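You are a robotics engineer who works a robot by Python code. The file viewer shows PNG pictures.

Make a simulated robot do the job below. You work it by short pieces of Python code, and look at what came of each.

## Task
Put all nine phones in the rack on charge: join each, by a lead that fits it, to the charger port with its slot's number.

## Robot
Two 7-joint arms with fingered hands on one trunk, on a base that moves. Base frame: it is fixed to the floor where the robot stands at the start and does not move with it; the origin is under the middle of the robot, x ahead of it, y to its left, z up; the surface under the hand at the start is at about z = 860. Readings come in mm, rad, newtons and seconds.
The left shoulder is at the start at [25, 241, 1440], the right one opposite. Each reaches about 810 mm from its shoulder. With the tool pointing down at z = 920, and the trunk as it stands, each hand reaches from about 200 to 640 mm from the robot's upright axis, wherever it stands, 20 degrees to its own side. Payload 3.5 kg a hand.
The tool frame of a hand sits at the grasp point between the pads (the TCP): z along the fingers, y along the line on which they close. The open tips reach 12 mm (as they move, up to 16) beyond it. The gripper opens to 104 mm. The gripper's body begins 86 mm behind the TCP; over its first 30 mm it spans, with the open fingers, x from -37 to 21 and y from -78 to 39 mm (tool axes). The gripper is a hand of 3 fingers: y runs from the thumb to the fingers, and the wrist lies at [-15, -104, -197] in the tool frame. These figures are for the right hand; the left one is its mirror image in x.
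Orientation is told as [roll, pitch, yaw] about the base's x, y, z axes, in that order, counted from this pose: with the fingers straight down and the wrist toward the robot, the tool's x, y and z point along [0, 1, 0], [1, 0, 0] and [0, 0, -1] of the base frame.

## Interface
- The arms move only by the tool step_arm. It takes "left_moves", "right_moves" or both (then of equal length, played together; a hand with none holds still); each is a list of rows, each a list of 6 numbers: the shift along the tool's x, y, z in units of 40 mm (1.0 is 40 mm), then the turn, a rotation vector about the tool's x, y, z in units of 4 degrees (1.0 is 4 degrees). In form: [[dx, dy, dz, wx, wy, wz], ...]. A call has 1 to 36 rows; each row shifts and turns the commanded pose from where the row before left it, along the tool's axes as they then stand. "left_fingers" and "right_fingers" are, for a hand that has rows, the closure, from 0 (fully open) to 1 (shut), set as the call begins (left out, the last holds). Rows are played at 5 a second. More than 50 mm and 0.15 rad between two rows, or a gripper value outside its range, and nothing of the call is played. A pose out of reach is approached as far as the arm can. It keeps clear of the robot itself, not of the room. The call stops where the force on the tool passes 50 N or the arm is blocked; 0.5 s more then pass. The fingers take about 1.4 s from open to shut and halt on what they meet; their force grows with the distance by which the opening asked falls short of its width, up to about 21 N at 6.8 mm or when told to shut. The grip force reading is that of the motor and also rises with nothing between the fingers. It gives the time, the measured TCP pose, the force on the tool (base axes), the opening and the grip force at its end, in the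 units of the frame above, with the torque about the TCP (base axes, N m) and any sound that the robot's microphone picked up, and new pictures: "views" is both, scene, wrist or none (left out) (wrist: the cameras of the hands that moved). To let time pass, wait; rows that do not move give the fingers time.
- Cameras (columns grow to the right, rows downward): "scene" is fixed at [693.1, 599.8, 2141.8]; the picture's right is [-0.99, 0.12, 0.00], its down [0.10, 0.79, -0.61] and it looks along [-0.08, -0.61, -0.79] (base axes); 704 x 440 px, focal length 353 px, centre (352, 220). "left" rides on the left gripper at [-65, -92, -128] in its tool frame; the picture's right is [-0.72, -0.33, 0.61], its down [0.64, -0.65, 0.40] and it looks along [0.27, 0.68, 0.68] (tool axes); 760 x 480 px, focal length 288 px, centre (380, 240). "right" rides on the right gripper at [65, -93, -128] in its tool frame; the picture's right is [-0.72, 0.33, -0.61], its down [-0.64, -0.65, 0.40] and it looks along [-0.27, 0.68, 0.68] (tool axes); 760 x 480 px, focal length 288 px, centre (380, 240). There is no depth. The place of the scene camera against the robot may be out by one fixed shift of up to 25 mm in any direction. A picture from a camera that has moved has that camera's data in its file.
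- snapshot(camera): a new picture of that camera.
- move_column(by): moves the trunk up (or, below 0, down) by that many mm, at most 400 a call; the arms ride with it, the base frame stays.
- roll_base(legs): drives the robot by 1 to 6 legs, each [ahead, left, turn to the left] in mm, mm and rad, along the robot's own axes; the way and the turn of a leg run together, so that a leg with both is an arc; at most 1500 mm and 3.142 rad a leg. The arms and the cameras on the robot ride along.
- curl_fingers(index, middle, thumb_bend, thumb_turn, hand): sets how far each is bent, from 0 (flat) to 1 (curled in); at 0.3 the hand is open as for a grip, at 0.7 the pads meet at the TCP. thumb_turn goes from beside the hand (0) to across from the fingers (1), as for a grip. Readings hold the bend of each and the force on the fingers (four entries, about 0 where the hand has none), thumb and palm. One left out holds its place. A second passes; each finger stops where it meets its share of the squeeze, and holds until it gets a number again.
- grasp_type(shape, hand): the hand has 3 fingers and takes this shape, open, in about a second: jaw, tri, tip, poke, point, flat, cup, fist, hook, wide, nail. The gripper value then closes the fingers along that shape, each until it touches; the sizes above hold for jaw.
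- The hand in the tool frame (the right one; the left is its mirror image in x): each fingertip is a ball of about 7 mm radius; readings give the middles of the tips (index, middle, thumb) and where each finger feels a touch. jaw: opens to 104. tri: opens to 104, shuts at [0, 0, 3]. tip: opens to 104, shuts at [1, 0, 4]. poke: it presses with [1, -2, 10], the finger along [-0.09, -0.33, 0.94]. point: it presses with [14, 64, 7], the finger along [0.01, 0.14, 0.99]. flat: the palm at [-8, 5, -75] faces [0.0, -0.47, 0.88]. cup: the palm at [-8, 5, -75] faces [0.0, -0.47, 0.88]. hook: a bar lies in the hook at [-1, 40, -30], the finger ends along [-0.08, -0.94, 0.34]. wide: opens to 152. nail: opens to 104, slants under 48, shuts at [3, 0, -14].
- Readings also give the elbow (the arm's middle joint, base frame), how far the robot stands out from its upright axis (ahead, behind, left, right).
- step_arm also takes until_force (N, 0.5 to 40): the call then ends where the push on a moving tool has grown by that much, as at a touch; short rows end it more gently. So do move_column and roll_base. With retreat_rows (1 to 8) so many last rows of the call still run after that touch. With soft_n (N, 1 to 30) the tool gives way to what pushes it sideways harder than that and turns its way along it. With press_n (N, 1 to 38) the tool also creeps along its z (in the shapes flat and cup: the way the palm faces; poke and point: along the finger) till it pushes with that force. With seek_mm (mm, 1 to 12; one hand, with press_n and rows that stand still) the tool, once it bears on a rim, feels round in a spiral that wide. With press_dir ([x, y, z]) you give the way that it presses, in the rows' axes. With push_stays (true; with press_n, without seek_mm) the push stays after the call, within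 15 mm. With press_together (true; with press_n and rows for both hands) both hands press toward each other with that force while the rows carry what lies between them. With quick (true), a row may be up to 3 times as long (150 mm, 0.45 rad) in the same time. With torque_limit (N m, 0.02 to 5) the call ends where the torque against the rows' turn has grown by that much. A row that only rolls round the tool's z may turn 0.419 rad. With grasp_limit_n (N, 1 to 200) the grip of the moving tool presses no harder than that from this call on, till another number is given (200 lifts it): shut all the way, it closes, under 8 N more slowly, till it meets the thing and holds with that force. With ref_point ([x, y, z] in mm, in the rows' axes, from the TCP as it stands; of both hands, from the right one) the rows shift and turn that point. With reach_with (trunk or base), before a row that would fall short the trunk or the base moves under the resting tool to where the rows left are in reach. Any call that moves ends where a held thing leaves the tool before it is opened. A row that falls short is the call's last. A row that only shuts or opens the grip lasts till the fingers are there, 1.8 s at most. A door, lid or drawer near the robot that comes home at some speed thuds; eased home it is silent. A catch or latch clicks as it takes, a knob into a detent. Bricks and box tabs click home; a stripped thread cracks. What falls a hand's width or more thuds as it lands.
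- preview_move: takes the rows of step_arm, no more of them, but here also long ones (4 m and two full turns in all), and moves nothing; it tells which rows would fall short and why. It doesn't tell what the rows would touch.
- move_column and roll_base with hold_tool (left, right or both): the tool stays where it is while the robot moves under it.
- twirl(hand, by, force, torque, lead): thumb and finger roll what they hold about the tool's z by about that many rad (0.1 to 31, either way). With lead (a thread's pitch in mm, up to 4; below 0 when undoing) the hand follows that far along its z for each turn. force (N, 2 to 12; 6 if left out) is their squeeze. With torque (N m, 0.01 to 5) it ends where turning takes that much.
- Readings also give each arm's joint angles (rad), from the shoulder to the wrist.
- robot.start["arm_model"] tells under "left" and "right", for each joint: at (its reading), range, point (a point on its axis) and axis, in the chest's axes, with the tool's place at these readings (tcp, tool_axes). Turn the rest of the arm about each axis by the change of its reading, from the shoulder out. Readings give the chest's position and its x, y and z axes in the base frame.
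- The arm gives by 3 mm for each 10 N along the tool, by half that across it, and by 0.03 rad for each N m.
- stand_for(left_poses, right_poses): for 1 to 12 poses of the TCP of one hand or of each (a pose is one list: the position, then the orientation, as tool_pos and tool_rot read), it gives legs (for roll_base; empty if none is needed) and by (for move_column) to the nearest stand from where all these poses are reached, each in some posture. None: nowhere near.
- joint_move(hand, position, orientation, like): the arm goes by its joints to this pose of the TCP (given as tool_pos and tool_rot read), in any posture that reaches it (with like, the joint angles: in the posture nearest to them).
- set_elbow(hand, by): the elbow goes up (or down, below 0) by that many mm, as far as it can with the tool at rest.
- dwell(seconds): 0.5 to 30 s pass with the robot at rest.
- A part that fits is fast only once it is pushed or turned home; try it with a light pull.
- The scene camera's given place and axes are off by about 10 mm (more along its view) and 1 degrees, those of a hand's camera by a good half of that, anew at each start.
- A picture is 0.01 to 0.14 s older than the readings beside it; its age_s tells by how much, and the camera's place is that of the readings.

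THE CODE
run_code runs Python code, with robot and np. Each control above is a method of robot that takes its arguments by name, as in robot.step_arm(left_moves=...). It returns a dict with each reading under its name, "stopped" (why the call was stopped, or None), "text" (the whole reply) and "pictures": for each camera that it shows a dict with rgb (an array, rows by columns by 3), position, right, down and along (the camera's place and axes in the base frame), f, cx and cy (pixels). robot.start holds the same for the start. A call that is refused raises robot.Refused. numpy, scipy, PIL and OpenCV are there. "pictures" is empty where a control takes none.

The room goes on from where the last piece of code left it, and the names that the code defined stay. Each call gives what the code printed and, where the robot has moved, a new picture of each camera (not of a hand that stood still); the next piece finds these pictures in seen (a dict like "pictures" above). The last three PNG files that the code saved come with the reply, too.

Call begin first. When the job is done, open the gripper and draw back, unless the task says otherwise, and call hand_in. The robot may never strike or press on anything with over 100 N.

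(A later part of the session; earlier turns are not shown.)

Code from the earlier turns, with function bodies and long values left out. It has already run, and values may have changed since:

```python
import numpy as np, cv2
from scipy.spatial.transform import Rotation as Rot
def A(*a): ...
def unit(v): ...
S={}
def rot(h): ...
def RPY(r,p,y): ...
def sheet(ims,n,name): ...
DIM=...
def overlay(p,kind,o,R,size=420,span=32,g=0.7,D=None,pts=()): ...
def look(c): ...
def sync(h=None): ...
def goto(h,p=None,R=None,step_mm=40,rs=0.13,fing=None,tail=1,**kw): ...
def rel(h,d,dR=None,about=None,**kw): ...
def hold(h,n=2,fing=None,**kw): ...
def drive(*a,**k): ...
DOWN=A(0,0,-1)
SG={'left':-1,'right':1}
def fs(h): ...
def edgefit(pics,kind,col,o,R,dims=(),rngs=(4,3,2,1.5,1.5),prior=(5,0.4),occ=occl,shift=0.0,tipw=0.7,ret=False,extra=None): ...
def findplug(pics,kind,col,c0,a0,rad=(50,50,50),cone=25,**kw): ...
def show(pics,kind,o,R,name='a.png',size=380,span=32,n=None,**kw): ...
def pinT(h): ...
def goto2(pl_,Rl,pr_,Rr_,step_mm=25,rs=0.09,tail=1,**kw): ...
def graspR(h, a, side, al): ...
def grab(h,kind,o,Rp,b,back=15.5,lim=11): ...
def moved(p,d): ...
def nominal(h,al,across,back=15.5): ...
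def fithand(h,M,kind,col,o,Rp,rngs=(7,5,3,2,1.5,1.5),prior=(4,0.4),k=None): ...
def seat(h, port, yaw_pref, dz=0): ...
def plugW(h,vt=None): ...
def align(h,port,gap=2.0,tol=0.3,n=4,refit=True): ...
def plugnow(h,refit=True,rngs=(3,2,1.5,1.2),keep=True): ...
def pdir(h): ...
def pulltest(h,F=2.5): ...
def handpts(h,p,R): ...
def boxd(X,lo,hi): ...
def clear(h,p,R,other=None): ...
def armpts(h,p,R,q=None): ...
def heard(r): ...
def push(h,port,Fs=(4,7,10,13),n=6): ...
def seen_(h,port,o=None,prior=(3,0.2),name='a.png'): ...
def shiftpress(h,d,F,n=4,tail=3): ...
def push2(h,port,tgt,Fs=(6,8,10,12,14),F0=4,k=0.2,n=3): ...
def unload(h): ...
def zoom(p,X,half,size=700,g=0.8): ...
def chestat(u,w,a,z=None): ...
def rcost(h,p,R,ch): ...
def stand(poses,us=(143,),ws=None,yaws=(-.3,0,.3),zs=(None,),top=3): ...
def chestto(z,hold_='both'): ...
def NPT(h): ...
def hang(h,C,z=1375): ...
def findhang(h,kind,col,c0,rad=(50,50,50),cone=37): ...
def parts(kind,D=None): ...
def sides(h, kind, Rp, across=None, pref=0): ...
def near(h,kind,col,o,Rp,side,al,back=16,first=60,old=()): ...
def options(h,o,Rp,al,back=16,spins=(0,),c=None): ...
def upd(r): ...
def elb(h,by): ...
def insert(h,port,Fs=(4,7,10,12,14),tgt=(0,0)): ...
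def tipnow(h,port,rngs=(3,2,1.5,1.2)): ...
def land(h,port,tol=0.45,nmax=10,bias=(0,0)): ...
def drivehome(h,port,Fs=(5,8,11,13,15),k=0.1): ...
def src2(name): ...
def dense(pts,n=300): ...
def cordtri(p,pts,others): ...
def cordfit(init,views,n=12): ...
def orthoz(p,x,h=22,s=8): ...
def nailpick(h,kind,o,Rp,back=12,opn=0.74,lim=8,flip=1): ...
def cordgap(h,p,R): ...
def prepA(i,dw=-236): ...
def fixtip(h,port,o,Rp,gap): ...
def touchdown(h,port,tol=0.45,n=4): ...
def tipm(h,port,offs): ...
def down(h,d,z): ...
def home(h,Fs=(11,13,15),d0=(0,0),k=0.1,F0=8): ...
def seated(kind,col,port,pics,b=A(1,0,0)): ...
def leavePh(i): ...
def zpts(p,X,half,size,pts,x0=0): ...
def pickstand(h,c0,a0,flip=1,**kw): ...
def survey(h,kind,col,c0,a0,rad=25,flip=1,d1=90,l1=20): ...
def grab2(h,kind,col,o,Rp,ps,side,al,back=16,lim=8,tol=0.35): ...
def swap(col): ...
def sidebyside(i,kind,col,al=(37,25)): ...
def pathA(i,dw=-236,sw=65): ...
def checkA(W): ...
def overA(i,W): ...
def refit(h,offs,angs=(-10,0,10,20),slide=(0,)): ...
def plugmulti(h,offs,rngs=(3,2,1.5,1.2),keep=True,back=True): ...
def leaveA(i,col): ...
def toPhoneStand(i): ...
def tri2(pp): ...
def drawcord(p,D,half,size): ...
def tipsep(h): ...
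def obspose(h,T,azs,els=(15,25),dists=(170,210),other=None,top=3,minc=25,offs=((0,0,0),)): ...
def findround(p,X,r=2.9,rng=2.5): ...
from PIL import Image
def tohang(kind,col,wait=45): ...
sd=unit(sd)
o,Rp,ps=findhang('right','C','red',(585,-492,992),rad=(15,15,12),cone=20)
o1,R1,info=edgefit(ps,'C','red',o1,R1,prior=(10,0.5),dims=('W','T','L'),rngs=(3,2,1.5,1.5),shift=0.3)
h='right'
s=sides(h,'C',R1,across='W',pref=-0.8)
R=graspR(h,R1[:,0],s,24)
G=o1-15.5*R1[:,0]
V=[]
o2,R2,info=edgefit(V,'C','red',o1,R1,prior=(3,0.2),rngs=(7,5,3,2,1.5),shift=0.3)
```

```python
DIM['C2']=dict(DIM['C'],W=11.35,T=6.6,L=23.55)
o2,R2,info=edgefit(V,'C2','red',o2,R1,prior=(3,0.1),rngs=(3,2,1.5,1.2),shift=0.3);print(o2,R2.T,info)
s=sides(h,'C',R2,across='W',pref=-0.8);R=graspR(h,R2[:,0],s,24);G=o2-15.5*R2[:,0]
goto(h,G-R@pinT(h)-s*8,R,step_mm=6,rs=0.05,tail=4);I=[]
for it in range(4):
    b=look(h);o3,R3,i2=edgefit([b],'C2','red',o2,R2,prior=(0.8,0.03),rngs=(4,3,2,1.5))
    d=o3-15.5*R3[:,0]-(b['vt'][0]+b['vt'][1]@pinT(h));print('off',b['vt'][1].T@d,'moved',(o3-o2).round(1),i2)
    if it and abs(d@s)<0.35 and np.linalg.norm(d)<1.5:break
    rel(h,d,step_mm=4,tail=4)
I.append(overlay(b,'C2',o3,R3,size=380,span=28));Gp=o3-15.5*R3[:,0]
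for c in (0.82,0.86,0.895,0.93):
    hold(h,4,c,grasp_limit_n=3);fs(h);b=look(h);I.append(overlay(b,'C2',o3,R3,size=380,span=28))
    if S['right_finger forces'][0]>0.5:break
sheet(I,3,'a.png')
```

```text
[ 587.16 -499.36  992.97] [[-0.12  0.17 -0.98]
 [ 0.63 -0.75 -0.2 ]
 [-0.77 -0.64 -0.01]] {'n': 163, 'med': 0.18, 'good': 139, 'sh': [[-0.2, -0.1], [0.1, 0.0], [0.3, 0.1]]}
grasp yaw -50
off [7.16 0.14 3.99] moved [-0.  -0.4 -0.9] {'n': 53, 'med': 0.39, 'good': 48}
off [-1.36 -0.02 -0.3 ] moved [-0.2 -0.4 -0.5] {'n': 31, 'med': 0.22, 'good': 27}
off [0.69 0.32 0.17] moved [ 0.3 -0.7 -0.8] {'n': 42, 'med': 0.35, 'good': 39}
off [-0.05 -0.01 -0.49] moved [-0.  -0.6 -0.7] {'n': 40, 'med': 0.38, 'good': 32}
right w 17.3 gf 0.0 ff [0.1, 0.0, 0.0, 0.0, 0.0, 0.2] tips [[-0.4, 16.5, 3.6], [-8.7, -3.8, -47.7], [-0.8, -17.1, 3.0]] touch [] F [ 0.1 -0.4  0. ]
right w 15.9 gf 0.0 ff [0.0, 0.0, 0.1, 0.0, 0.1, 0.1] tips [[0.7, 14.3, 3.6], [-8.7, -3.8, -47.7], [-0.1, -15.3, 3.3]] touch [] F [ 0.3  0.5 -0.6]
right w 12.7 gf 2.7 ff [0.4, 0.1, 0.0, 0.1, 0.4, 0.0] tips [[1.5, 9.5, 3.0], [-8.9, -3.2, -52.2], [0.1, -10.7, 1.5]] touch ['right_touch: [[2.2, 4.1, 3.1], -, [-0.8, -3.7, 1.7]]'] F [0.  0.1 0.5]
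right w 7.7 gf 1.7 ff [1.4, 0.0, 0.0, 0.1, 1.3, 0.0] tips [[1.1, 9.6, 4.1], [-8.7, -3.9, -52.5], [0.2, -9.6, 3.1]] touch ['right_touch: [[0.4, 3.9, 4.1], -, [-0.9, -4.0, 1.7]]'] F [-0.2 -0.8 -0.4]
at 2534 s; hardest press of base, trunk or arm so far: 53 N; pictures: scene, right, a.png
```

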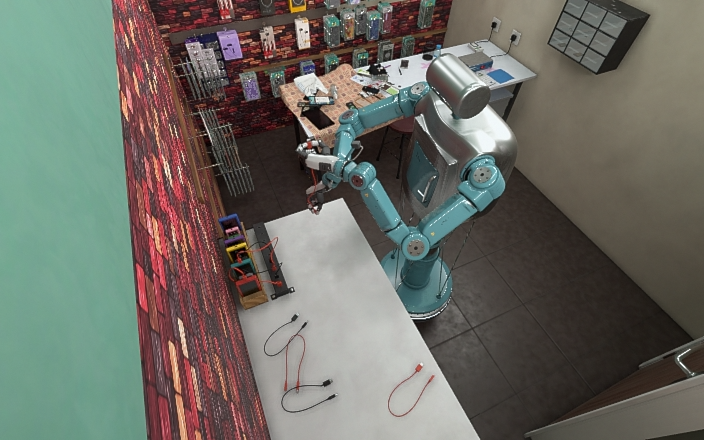

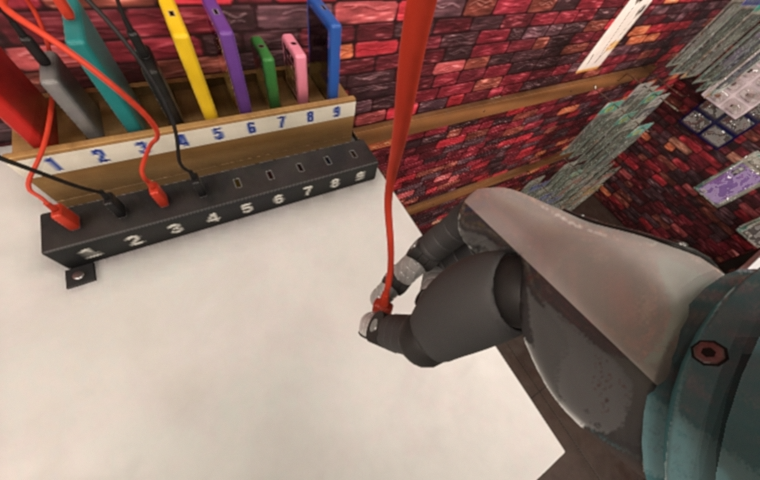

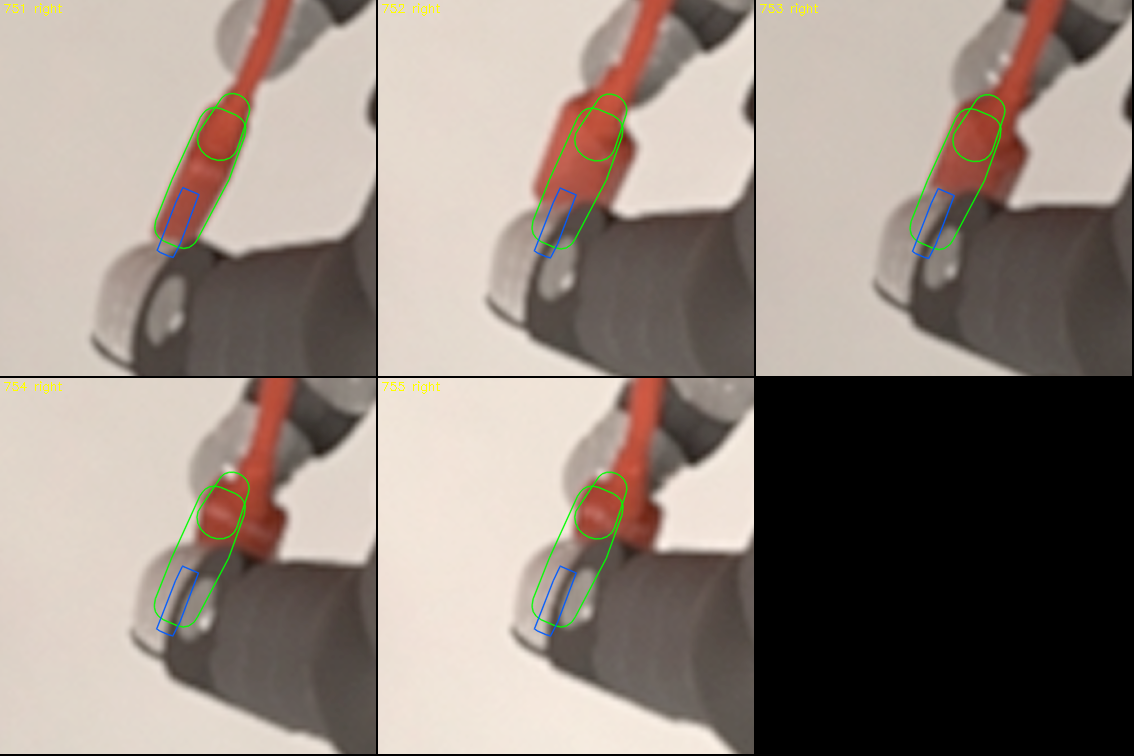

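```python
def tryW(o1,R1,pref,dyaw=0,dy=0,dx=0,back=15,al=24,lim0=3,h='right',wait=20,c0=0.74):
    s=sides(h,'C',R1,across='W',pref=pref);R=graspR(h,R1[:,0],s,al);G=o1-back*R1[:,0];V=[];hold(h,3,c0);sync(h)
    for k,dd in enumerate((35,60,35,18)):
        goto(h,G-R@pinT(h)-s*dd,R,step_mm=10,tail=4)
        if k==0:upd(robot.dwell(seconds=wait))
        else:V.append(look(h))
    o2,R2,info=edgefit(V,'C2','red',o1,R1,prior=(3,0.15),rngs=(6,4,3,2,1.5,1.2),shift=0.3);print(o2,R2[:,0],'yaw',round(np.degrees(np.arctan2(R2[1,1],R2[0,1]))),info)
    s=sides(h,'C',R2,across='W',pref=pref);s=Rot.from_rotvec(-R2[:,0]*np.radians(dyaw)).as_matrix()@s;R=graspR(h,R2[:,0],s,al);G=o2-back*R2[:,0]
    pin=pinT(h)+A(dx,dy,0)
    goto(h,G-R@pin-s*8,R,step_mm=6,rs=0.05,tail=4)
    for it in range(5):
        b=look(h);o3,R3,i2=edgefit([b],'C2','red',o2,R2,prior=(0.8,0.03),rngs=(4,3,2,1.5))
        d=o3-back*R3[:,0]-(b['vt'][0]+b['vt'][1]@pin)
        if it and abs(d@s)<0.35 and np.linalg.norm(d)<1.0:break
        rel(h,d,step_mm=4,tail=4)
    print('off',b['vt'][1].T@d,'moved',(o3-o2).round(1),i2)
    hold(h,5,1.0,grasp_limit_n=lim0);fs(h);p1=look(h)
    sheet([overlay(b,'C2',o3,R3,size=400,span=28),overlay(p1,'C2',o3,R3,size=400,span=28)],2,'a.png');print('tipsep',tipsep(h))
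    return o2,R2
o2,R2=tryW(o2,R2,-0.8,dyaw=12,dy=1.0)
```

```text
grasp yaw -50
[ 586.44 -502.61  987.32] [-0.31  0.21 -0.93] yaw -47 {'n': 108, 'med': 0.22, 'good': 82, 'sh': [[0.1, 0.0], [0.0, -0.0], [-0.0, 0.0]]}
grasp yaw -47
off [-1.75 -2.52 -0.03] moved [-1.3 -0.1 -0.1] {'n': 11, 'med': 0.41, 'good': 7}
right w 0.0 gf 3.1 ff [0.0, 0.1, 0.1, 0.1, 0.1, 0.0] tips [[1.8, 3.0, 3.6], [-8.7, -4.5, -53.0], [-0.3, -6.9, 3.5]] touch [] F [-0.8 -0.2 -0.8]
tipsep 10.120770721639731
at 2573 s; hardest press of base, trunk or arm so far: 53 N; pictures: scene, right, a.png
```

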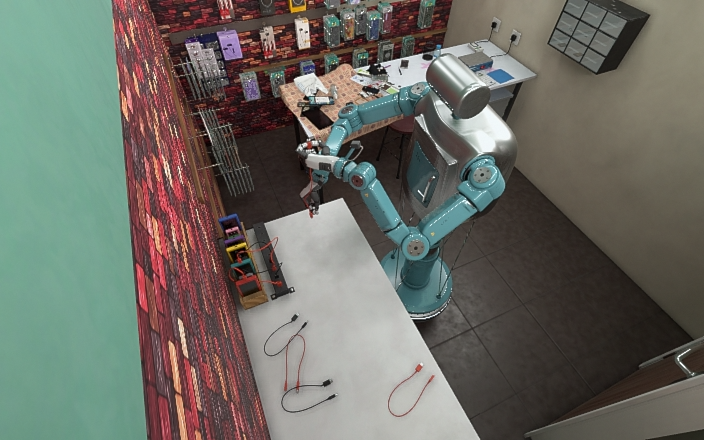

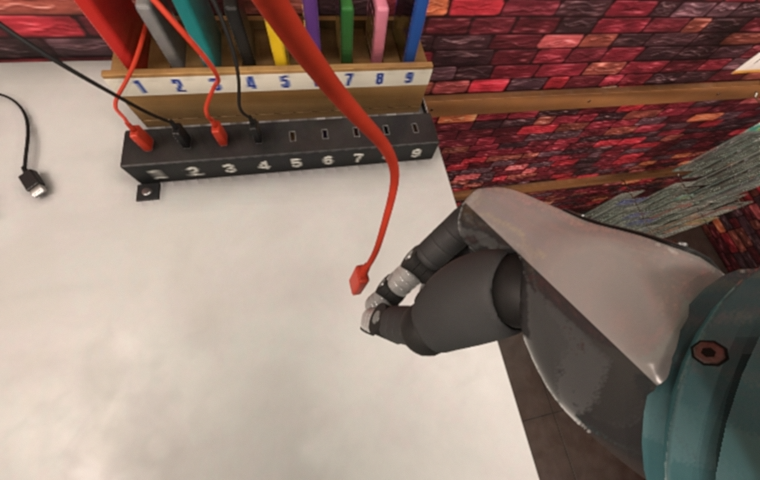

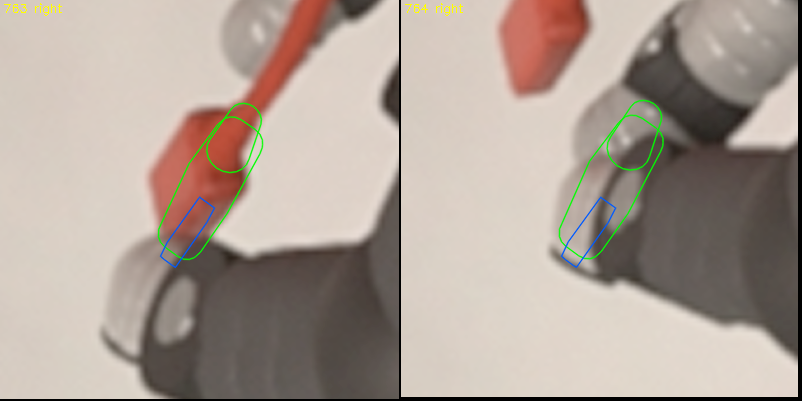

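```python
sd=rot('right')[:,0].copy();sd[2]=0;sd=unit(sd);sync('right')
rel('right',-sd*60,step_mm=10,tail=1);hold('right',3,0.72)
def refind(c0,h='right',kind='C2',col='red',wait=30,vs=((-70,-50,-45),(-30,-95,-10),(30,-100,25))):
    c=A(*c0);ps=[]
    for k,(du,dw,yw) in enumerate(vs):
        goto(h,c+A(du,dw,-8),RPY(25,0,yw),step_mm=20,tail=5)
        if k==0 and wait:
            for w_ in range(0,wait,30):upd(robot.dwell(seconds=min(30,wait-w_)))
        ps.append(look(h))
    o,Rp,info=findplug(ps,kind,col,c,DOWN,rad=(20,20,12),cone=30,shift=0.3);print('hanging',o,'a',Rp[:,0],'yaw',round(np.degrees(np.arctan2(Rp[1,1],Rp[0,1]))),info)
    show(ps,kind,o,Rp,size=380,span=28);return o,Rp,ps
o,Rp,ps=refind((587,-499,993),wait=45);fs('left')
```

```text
Traceback (most recent call last):
  File "code243", line 12, in <module>
    o,Rp,ps=refind((587,-499,993),wait=45);fs('left')
            ~~~~~~^^^^^^^^^^^^^^^^^^^^^^^^
  File "code243", line 10, in refind
    o,Rp,info=findplug(ps,kind,col,c,DOWN,rad=(20,20,12),cone=30,shift=0.3);print('hanging',o,'a',Rp[:,0],'yaw',round(np.degrees(np.arctan2(Rp[1,1],Rp[0,1]))),info)
              ~~~~~~~~^^^^^^^^^^^^^^^^^^^^^^^^^^^^^^^^^^^^^^^^^^^^^^^^^^^^^
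KeyError: 'C2'
at 2630 s; hardest press of base, trunk or arm so far: 53 N; pictures: scene, right
```

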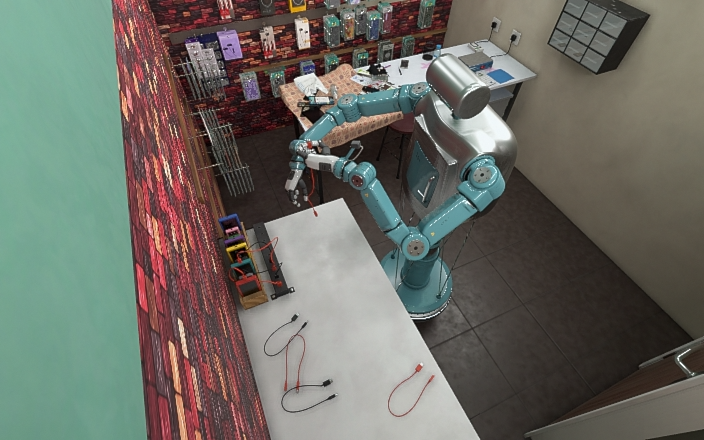

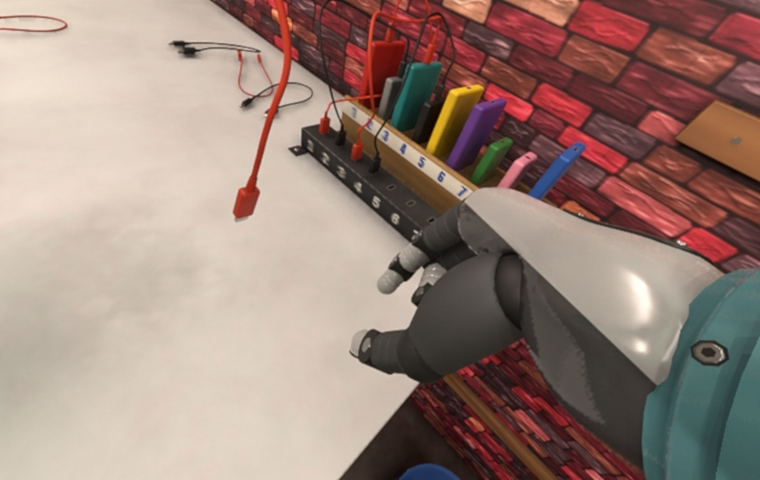

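```python
def refind(c0,h='right',kind='C',col='red',wait=30,vs=((-70,-50,-45),(-30,-95,-10),(30,-100,25))):
    c=A(*c0);ps=[]
    for k,(du,dw,yw) in enumerate(vs):
        goto(h,c+A(du,dw,-8),RPY(25,0,yw),step_mm=20,tail=5)
        if k==0 and wait:
            for w_ in range(0,wait,30):upd(robot.dwell(seconds=min(30,wait-w_)))
        ps.append(look(h))
    o,Rp,info=findplug(ps,kind,col,c,DOWN,rad=(25,25,14),cone=45,shift=0.3)
    if kind=='C':kind='C2';o,Rp,info=edgefit(ps,kind,col,o,Rp,prior=(3,0.3),rngs=(3,2,1.5,1.2),shift=0.3)
    print('hanging',o,'a',Rp[:,0],'yaw',round(np.degrees(np.arctan2(Rp[1,1],Rp[0,1]))),info)
    show(ps,kind,o,Rp,size=380,span=28);return o,Rp,ps
o,Rp,ps=refind((587,-499,993),wait=0,vs=((30,-100,25),(-30,-95,-10),(-70,-60,-45)));fs('left');options('right',o,Rp,25)
```

```text
hanging [ 588.34 -496.8   994.31] a [-0.18  0.21 -0.96] yaw 2 {'n': 291, 'med': 0.16, 'good': 275, 'sh': [[-0.4, 0.1], [0.1, -0.1], [0.1, -0.2]]}
left w 9.4 gf 10.1 ff [10.5, 0.0, 0.1, 0.1, 11.9, 0.0] tips [[-3.1, 12.5, -12.5], [8.9, -1.9, -58.1], [-2.2, -14.0, -14.6]] touch ['left_touch: [[-3.5, 7.2, -13.5], -, [-1.5, -9.3, -14.5]]'] F [ 0.5  0.1 -0.8]
spin 0 k 2 s -1 across W rpy [37. 10.  2.] cord dir [ 0.6  -0.17 -0.78] e 0.0 mg 1.0 el [ 299. -801. 1222.] wr [ 518. -634. 1173.]
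spin 0 k 1 s 1 across T rpy [ 15.  12. -90.] cord dir [ 0.25 -0.21 -0.95] e 0.0 mg 0.12 el [ 348. -652. 1205.] wr [ 527. -437. 1215.]
spin 0 k 1 s -1 across T rpy [ 35. -12.  90.] cord dir [ 0.56  0.21 -0.8 ] e 61.4 mg 0.16 el [ 363. -637. 1247.] wr [ 633. -643. 1172.]
at 2636 s; hardest press of base, trunk or arm so far: 53 N; pictures: scene, right, a.png
```

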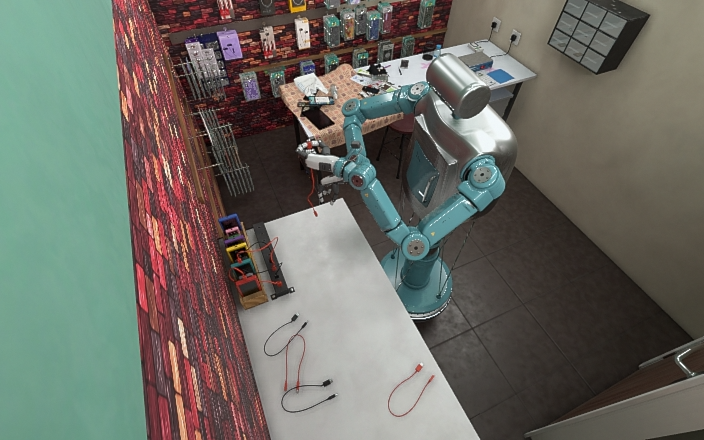

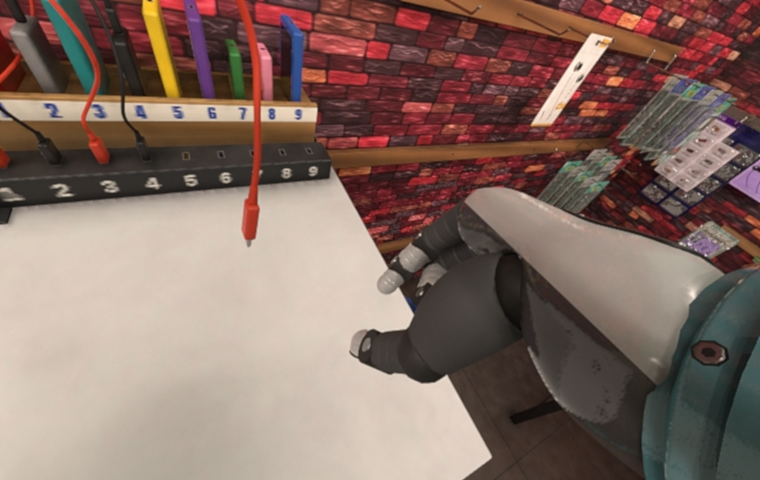

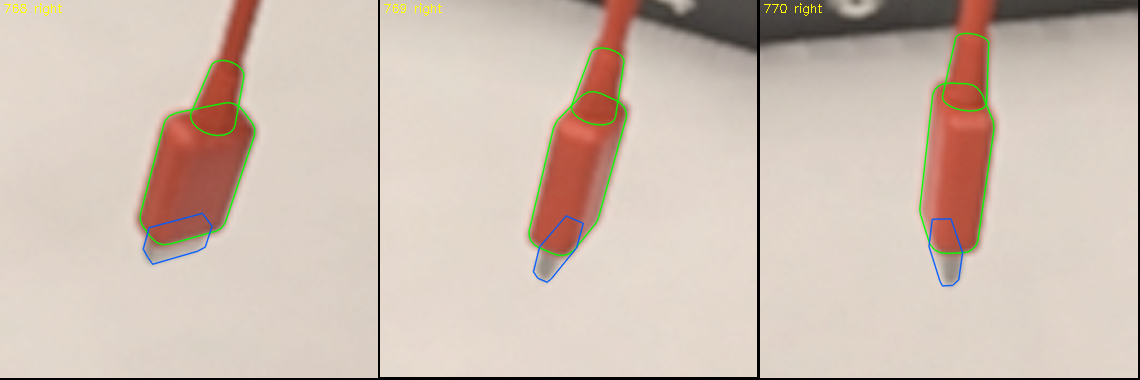

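```python
def tryW(o1,R1,ps,pref,dyaw=0,dy=0,dx=0,back=15,al=24,lim0=3,h='right',c0=0.74):
    s=sides(h,'C',R1,across='W',pref=pref);R=graspR(h,R1[:,0],s,al);G=o1-back*R1[:,0];V=list(ps);hold(h,1,c0);sync(h)
    for k,dd in enumerate((70,35,18)):
        goto(h,G-R@pinT(h)-s*dd,R,step_mm=18 if k==0 else 10,tail=4)
        if k:V.append(look(h))
    o2,R2,info=edgefit(V,'C2','red',o1,R1,prior=(3,0.15),rngs=(5,3,2,1.5,1.2),shift=0.3);print(o2,R2[:,0],'yaw',round(np.degrees(np.arctan2(R2[1,1],R2[0,1]))),info)
    s=sides(h,'C',R2,across='W',pref=pref);s=Rot.from_rotvec(-R2[:,0]*np.radians(dyaw)).as_matrix()@s;R=graspR(h,R2[:,0],s,al);G=o2-back*R2[:,0]
    pin=pinT(h)+A(dx,dy,0)
    goto(h,G-R@pin-s*8,R,step_mm=6,rs=0.05,tail=4)
    for it in range(6):
        b=look(h);o3,R3,i2=edgefit([b],'C2','red',o2,R2,prior=(0.6,0.02),rngs=(4,3,2,1.5))
        d=o3-back*R3[:,0]-(b['vt'][0]+b['vt'][1]@pin)
        if it and abs(d@s)<0.35 and np.linalg.norm(d)<0.9:break
        rel(h,d,step_mm=4,tail=4)
    print('off',b['vt'][1].T@d,'moved',(o3-o2).round(1),i2)
    if i2['good']<20:
        sheet([overlay(b,'C2',o3,R3,size=400,span=28)],1,'a.png');print('poor fit');return o2,R2
    hold(h,5,1.0,grasp_limit_n=lim0);fs(h);p1=look(h)
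    sheet([overlay(b,'C2',o3,R3,size=400,span=28),overlay(p1,'C2',o3,R3,size=400,span=28)],2,'a.png');print('tipsep',tipsep(h))
    return o2,R2
o2,R2=tryW(o,Rp,ps,0,dyaw=7,dy=1.0)
```

```text
grasp yaw 2
[ 588.35 -496.98  994.27] [-0.18  0.21 -0.96] yaw 2 {'n': 393, 'med': 0.17, 'good': 339, 'sh': [[-0.6, -0.1], [-0.2, -0.2], [-0.2, -0.3], [0.5, 0.3], [0.5, 0.2]]}
grasp yaw 2
off [ 0.01  0.48 -0.45] moved [-0.2 -0.8 -0.6] {'n': 44, 'med': 0.34, 'good': 24}
right w 0.0 gf 3.2 ff [0.1, 0.0, 0.0, 0.1, 0.1, 0.0] tips [[0.7, 5.8, 4.2], [-8.6, -3.3, -51.7], [-0.3, -4.7, 4.1]] touch [] F [-0.   0.9  0.2]
tipsep 10.547985589675406
at 2647 s; hardest press of base, trunk or arm so far: 53 N; pictures: scene, right, a.png
```

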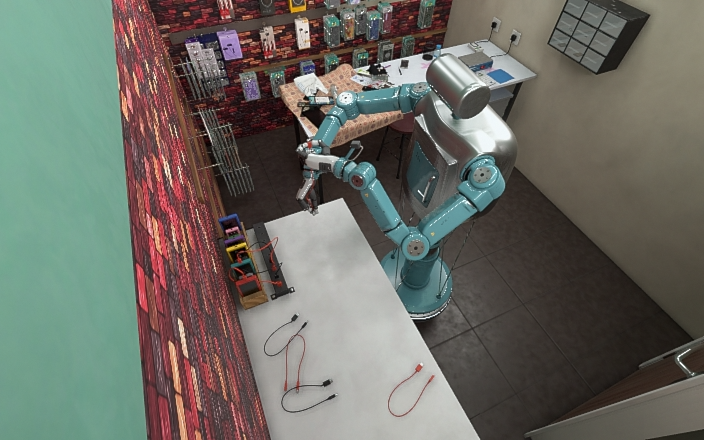

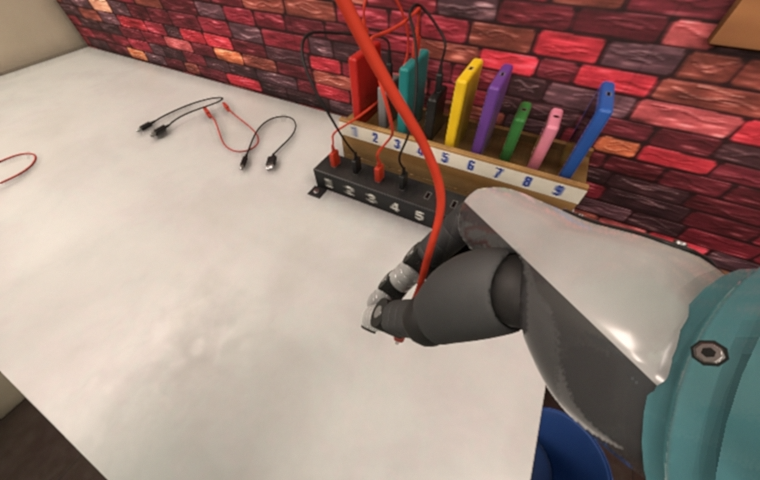

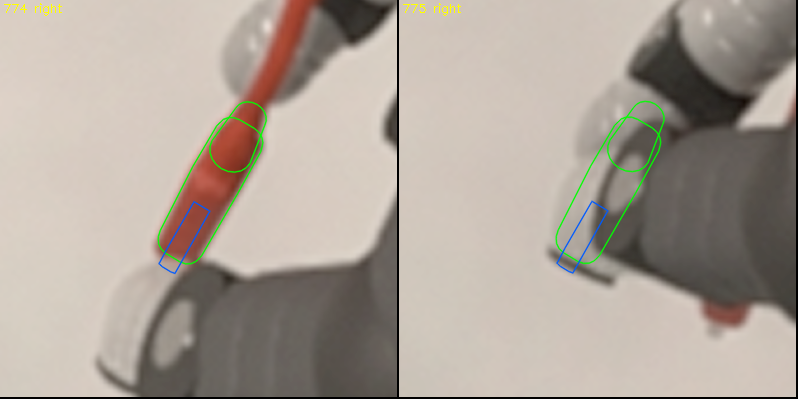

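```python
def backoff(h='right'):
    hold(h,4,0.70);sync(h);sd=SG[h]*rot(h)[:,0].copy();sd[2]=0;sd=unit(sd);rel(h,-sd*60,step_mm=8,tail=1)
backoff()
o,Rp,ps=refind((588,-497,994),wait=40,vs=((30,-100,25),(-30,-95,-10),(-70,-60,-45)));fs('left');options('right',o,Rp,25)
```

```text
hanging [ 585.1  -500.36  993.34] a [-0.2   0.19 -0.96] yaw 3 {'n': 299, 'med': 0.26, 'good': 241, 'sh': [[-0.4, 0.3], [0.7, 0.1], [-0.5, -0.2]]}
left w 9.4 gf 10.2 ff [10.0, 0.0, 0.0, 0.0, 10.5, 0.1] tips [[-3.1, 11.6, -13.4], [8.9, -1.9, -58.1], [-4.2, -14.8, -13.9]] touch ['left_touch: [[-2.5, 6.8, -13.8], -, [-4.3, -8.9, -14.2]]'] F [-0.8  0.   0.2]
spin 0 k 2 s -1 across W rpy [37. 11.  3.] cord dir [ 0.59 -0.19 -0.79] e 0.0 mg 0.99 el [ 297. -799. 1211.] wr [ 522. -637. 1176.]
spin 0 k 1 s 1 across T rpy [ 14.  11. -89.] cord dir [ 0.23 -0.2  -0.95] e 0.0 mg 0.08 el [ 345. -652. 1195.] wr [ 526. -439. 1214.]
spin 0 k 1 s -1 across T rpy [ 36. -11.  91.] cord dir [ 0.58  0.2  -0.79] e 63.0 mg 0.16 el [ 364. -637. 1246.] wr [ 634. -642. 1172.]
at 2700 s; hardest press of base, trunk or arm so far: 53 N; pictures: scene, right, a.png
```

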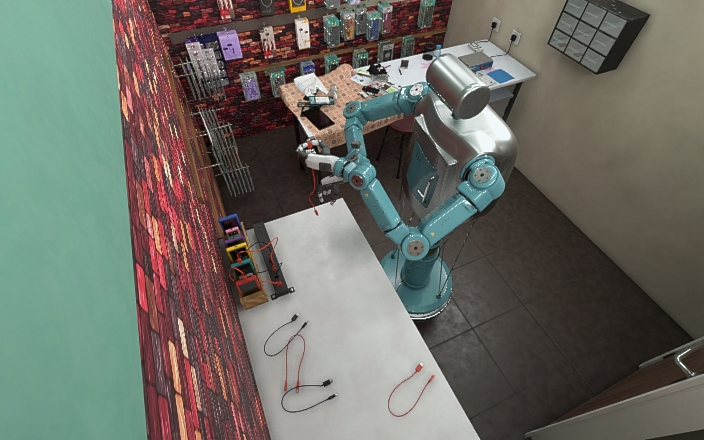

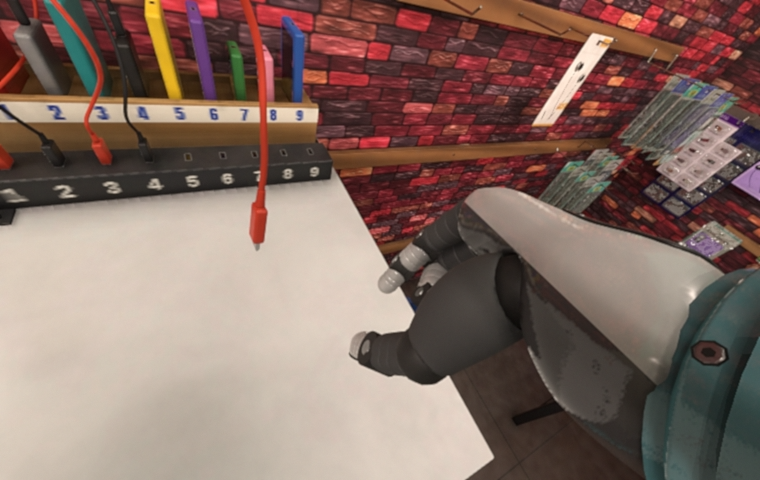

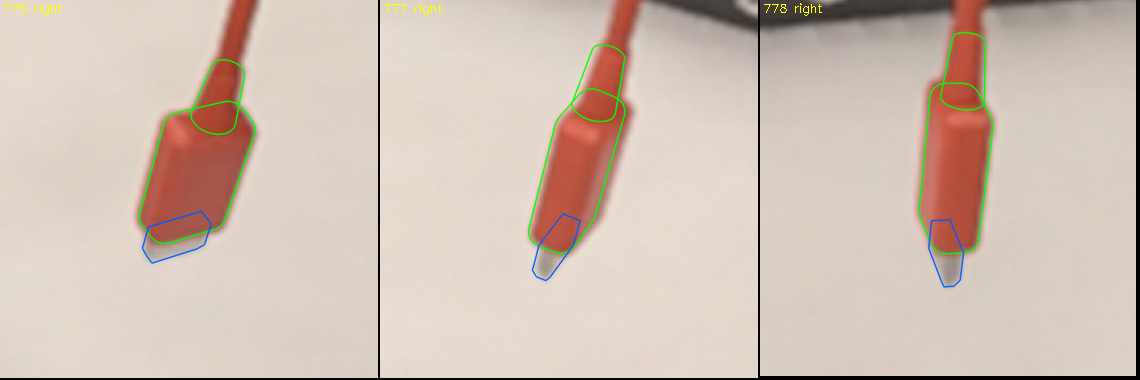

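```python
upd(robot.dwell(seconds=15))
o2,R2=tryW(o,Rp,ps,0,dyaw=5,dy=1.0,dx=1.4)
```

```text
grasp yaw 3
[ 585.11 -500.36  993.34] [-0.2   0.19 -0.96] yaw 3 {'n': 303, 'med': 0.27, 'good': 242, 'sh': [[-0.4, 0.3], [0.7, 0.1], [-0.5, -0.2], [-0.0, -0.0], [0.0, -0.0]]}
grasp yaw 3
off [-0.06  0.7   0.16] moved [0.3 2.2 0.3] {'n': 42, 'med': 0.23, 'good': 26}
right w 4.5 gf 3.1 ff [3.6, 0.0, 0.0, 0.0, 3.7, 0.0] tips [[1.3, 10.2, 5.4], [-9.6, -2.4, -52.1], [0.3, -13.1, 3.4]] touch ['right_touch: [[1.2, 4.5, 3.9], -, [-0.1, -6.7, 3.5]]'] F [-0.2 -0.  -0.9]
tipsep 23.407050219965775
at 2729 s; hardest press of base, trunk or arm so far: 53 N; pictures: scene, right, a.png
```

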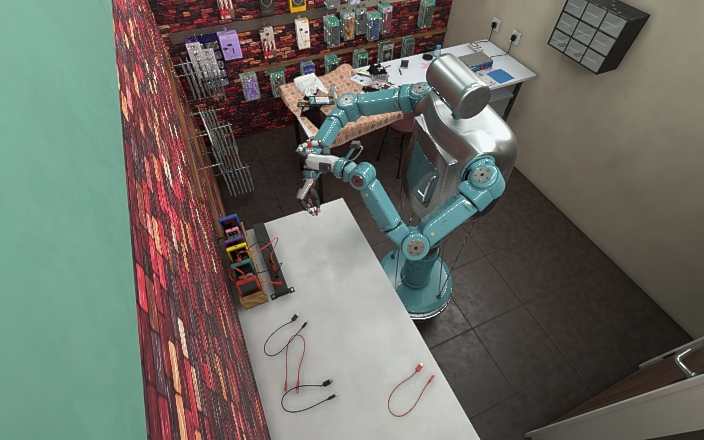

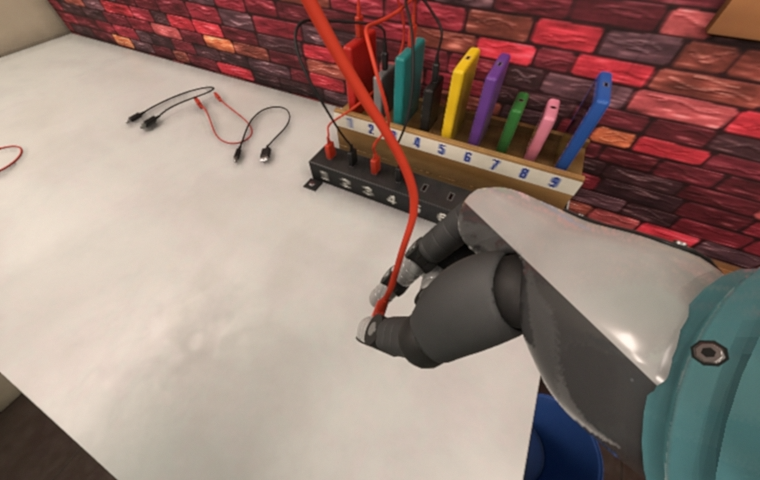

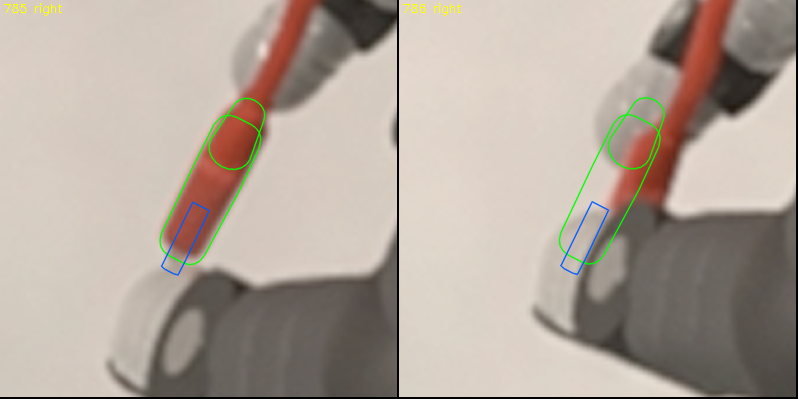

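```python
I=[look('right')]
for L in (4.5,6):
    hold('right',4,1.0,grasp_limit_n=L);fs('right');I.append(look('right'))
upd(robot.dwell(seconds=8));fs('right');I.append(look('right'))
sheet([Image.fromarray(p['rgb'][270:360,335:425]).resize((360,360),Image.LANCZOS) for p in I],4,'a.png')
```

```text
right w 4.4 gf 4.2 ff [5.0, 0.0, 0.1, 0.0, 5.0, 0.0] tips [[1.3, 10.2, 5.4], [-9.2, -2.5, -55.4], [0.8, -13.3, 3.2]] touch ['right_touch: [[1.5, 5.5, 3.2], -, [0.6, -7.3, 2.2]]'] F [ 0.6 -0.1 -0.1]
right w 5.7 gf 5.7 ff [6.1, 0.1, 0.0, 0.0, 6.1, 0.0] tips [[0.8, 9.0, 5.5], [-9.4, -1.9, -57.7], [0.8, -13.3, 3.2]] touch ['right_touch: [[1.3, 4.8, 4.3], -, [-0.1, -6.8, 3.1]]'] F [ 0.8 -0.3 -0.1]
right w 5.3 gf 6.3 ff [6.4, 0.1, 0.1, 0.0, 6.3, 0.1] tips [[0.8, 9.0, 4.0], [-8.5, -2.5, -58.8], [2.1, -13.3, 3.7]] touch ['right_touch: [[2.4, 3.6, 3.2], -, [2.6, -7.3, 3.1]]'] F [-0.2  0.7  0.2]
Traceback (most recent call last):
  File "code248", line 5, in <module>
    sheet([Image.fromarray(p['rgb'][270:360,335:425]).resize((360,360),Image.LANCZOS) for p in I],4,'a.png')
    ~~~~~^^^^^^^^^^^^^^^^^^^^^^^^^^^^^^^^^^^^^^^^^^^^^^^^^^^^^^^^^^^^^^^^^^^^^^^^^^^^^^^^^^^^^^^^^^^^^^^^^^^
  File "code8", line 18, in sheet
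    H=max(i.shape[0] for i in ims);W=max(i.shape[1] for i in ims)
  File "code8", line 18, in <genexpr>
    H=max(i.shape[0] for i in ims);W=max(i.shape[1] for i in ims)
          ^^^^^^^
AttributeError: 'Image' object has no attribute 'shape'. Did you mean: 'save'?
at 2739 s; hardest press of base, trunk or arm so far: 53 N; pictures: scene
```

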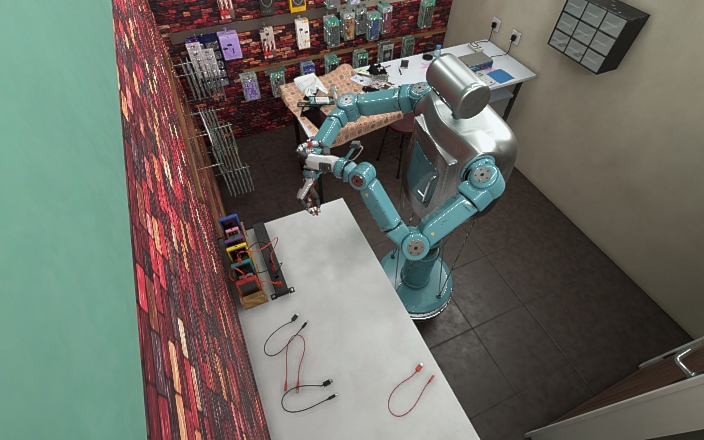

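```python
upd(robot.dwell(seconds=20));fs('right');I.append(look('right'))
def grip(p,box=(270,360,335,425),size=300):return np.array(Image.fromarray(p['rgb'][box[0]:box[1],box[2]:box[3]]).resize((size,size),Image.LANCZOS))
sheet([grip(p) for p in I],5,'a.png')
```

```text
right w 6.1 gf 5.2 ff [6.5, 0.0, 0.1, 0.1, 6.6, 0.1] tips [[0.8, 9.0, 4.0], [-8.5, -2.5, -58.8], [0.8, -13.7, 3.2]] touch ['right_touch: [[1.0, 5.0, 3.6], -, [0.2, -6.7, 3.3]]'] F [-0.2 -0.1 -0.7]
at 2759 s; hardest press of base, trunk or arm so far: 53 N; pictures: scene, a.png
```

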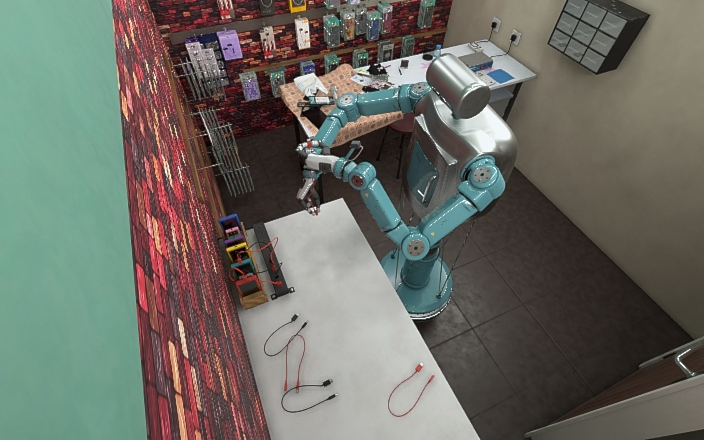

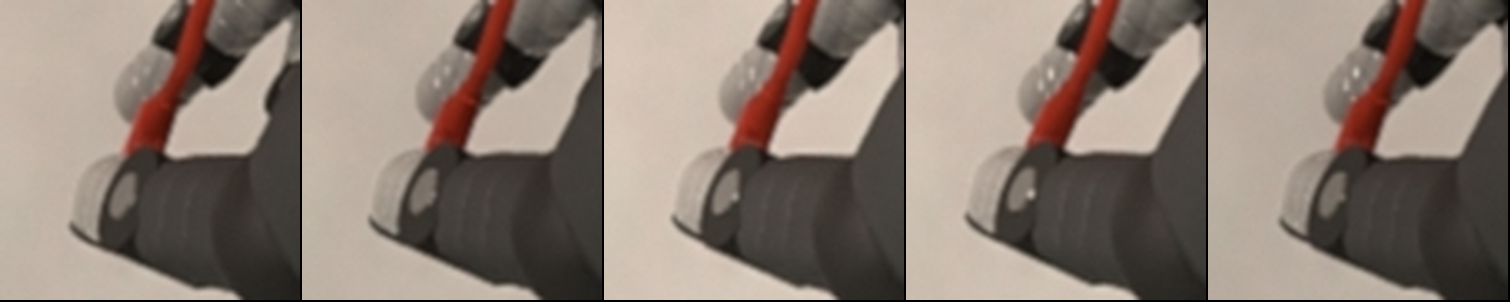

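```python
drive(75,-410,0,hold_tool='both');o,Rp,ps=swap('red')
```

```text
right w 5.8 gf 5.8 ff [6.3, 0.1, 0.0, 0.0, 6.4, 0.0] tips [[0.8, 9.0, 4.0], [-8.5, -2.5, -58.8], [0.1, -13.1, 3.9]] touch ['right_touch: [[1.0, 4.8, 4.7], -, [0.1, -7.2, 3.0]]'] F [ 1.2  0.6 -0.3]
right w 5.2 gf 5.8 ff [6.5, 0.0, 0.1, 0.1, 6.4, 0.1] tips [[1.5, 8.6, 5.3], [-8.5, -2.5, -58.8], [1.1, -12.9, 2.8]] touch ['right_touch: [[1.5, 5.4, 3.9], -, [0.8, -7.1, 3.2]]'] F [ 0.4 -0.8  0.1]
hanging [ 585.33 -462.26  965.04] a [-0.07  0.27 -0.96] b [0.69 0.71 0.15] c [ 0.72 -0.65 -0.24] {'n': 283, 'med': 0.13, 'good': 275, 'sh': [[1.0, -0.2], [1.4, 0.9]], 'alt': [275, 275, 275, 146], 'coarse': 0.98}
spin 0 k 2 s 1 across W rpy [-23.  -9.  46.] cord dir [ 0.39  0.15 -0.91] e 0.0 mg 0.2 el [ 297. -253. 1099.] wr [ 431. -496. 1138.]
spin 0 k 1 s -1 across T rpy [-28.  14. -42.] cord dir [ 0.46 -0.24 -0.86] e 0.0 mg 0.45 el [ 390. -180. 1201.] wr [ 612. -347. 1167.]
at 2811 s; hardest press of base, trunk or arm so far: 53 N; pictures: scene, right, left, a.png
```

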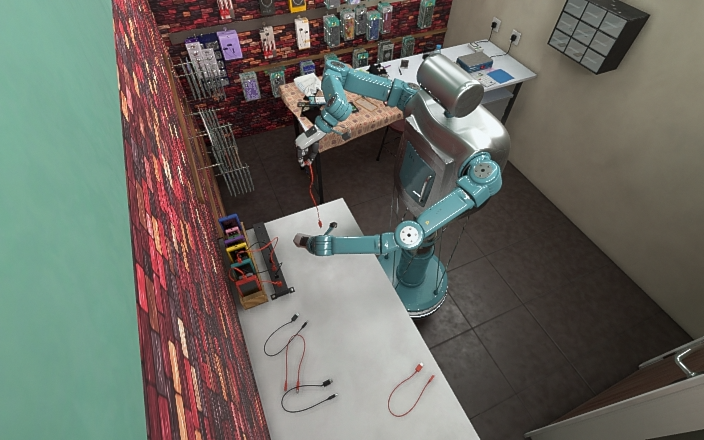

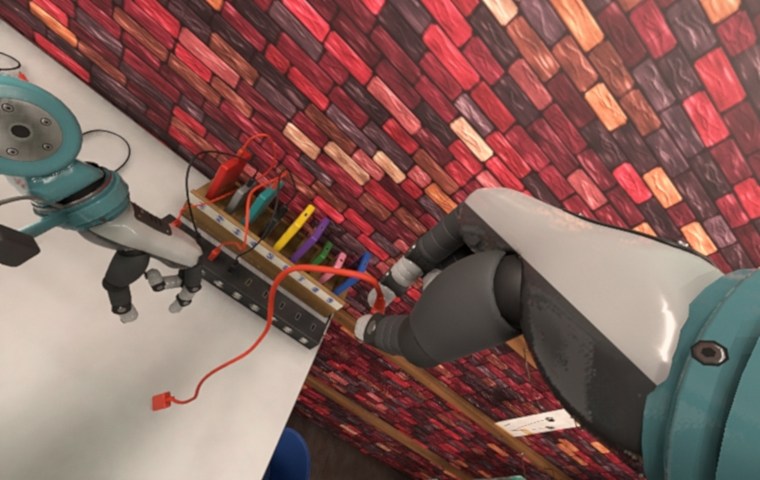

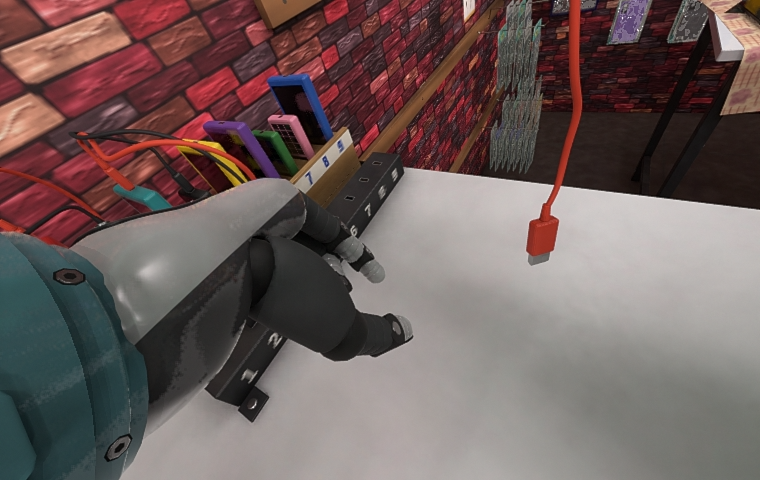

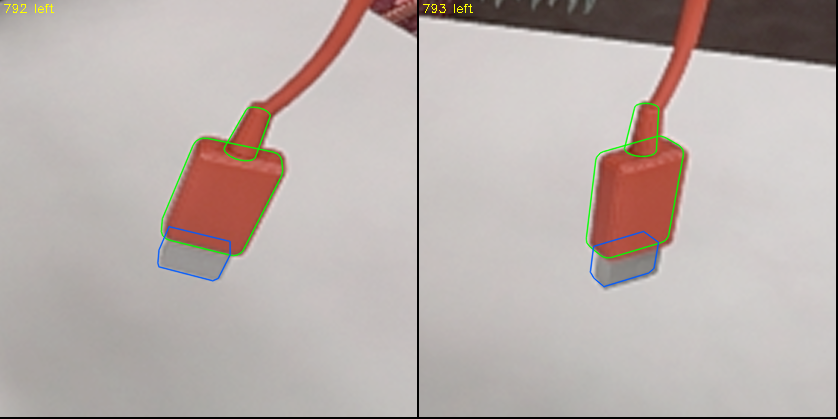

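```python
ok=grab2('left','A','red',o,Rp,ps,-Rp[:,1],37,lim=11,tol=0.6);print(ok,tipsep('left'));fs('right')
```

```text
views {'n': 475, 'med': 0.16, 'good': 446, 'sh': [[-1.2, -0.7], [0.3, 1.5], [1.6, -0.6], [1.4, -1.0]]}
off [-9.5   0.63  7.61] moved [-0.7 -0.9 -0.7] {'n': 84, 'med': 0.13, 'good': 76}
off [ 0.39 -0.92 -0.48] moved [-0.6 -0.6 -0.1] {'n': 40, 'med': 0.12, 'good': 39}
off [ 0.59  0.03 -0.77] moved [-0.6 -0.7 -0.1] {'n': 41, 'med': 0.13, 'good': 40}
off [-0.79 -0.18  1.09] moved [-0.4 -0.4 -0.3] {'n': 45, 'med': 0.08, 'good': 42}
off [-0.28  0.32 -0.4 ] moved [-0.3 -0.4 -0.4] {'n': 44, 'med': 0.11, 'good': 43}
left w 2.6 gf 3.4 ff [3.1, 0.0, 0.0, 0.0, 3.1, 0.0] tips [[-2.0, 8.4, 4.0], [8.5, -4.1, -52.0], [-0.2, -10.1, 2.4]] touch ['left_touch: [[-1.0, 4.3, 3.4], -, [-0.6, -3.9, 4.4]]'] F [ 0.8 -1.2 -0.8]
left w 1.8 gf 10.6 ff [10.7, 0.0, 0.0, 0.0, 10.8, 0.0] tips [[-3.0, 8.1, 3.9], [7.7, -2.0, -58.1], [-0.1, -9.2, 3.3]] touch ['left_touch: [[-1.4, 4.3, 5.1], -, [-0.9, -4.6, 2.9]]'] F [ 1.4 -0.8  0.3]
True 17.55163810018882
right w 3.9 gf 5.9 ff [6.3, 0.0, 0.1, 0.0, 6.4, 0.1] tips [[1.2, 9.3, 4.9], [-8.5, -2.5, -58.8], [1.1, -12.9, 2.8]] touch ['right_touch: [[0.8, 5.1, 3.6], -, [0.8, -6.6, 4.4]]'] F [ 0.2 -1.1 -0.5]
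at 2823 s; hardest press of base, trunk or arm so far: 53 N; pictures: scene, left, a.png
```

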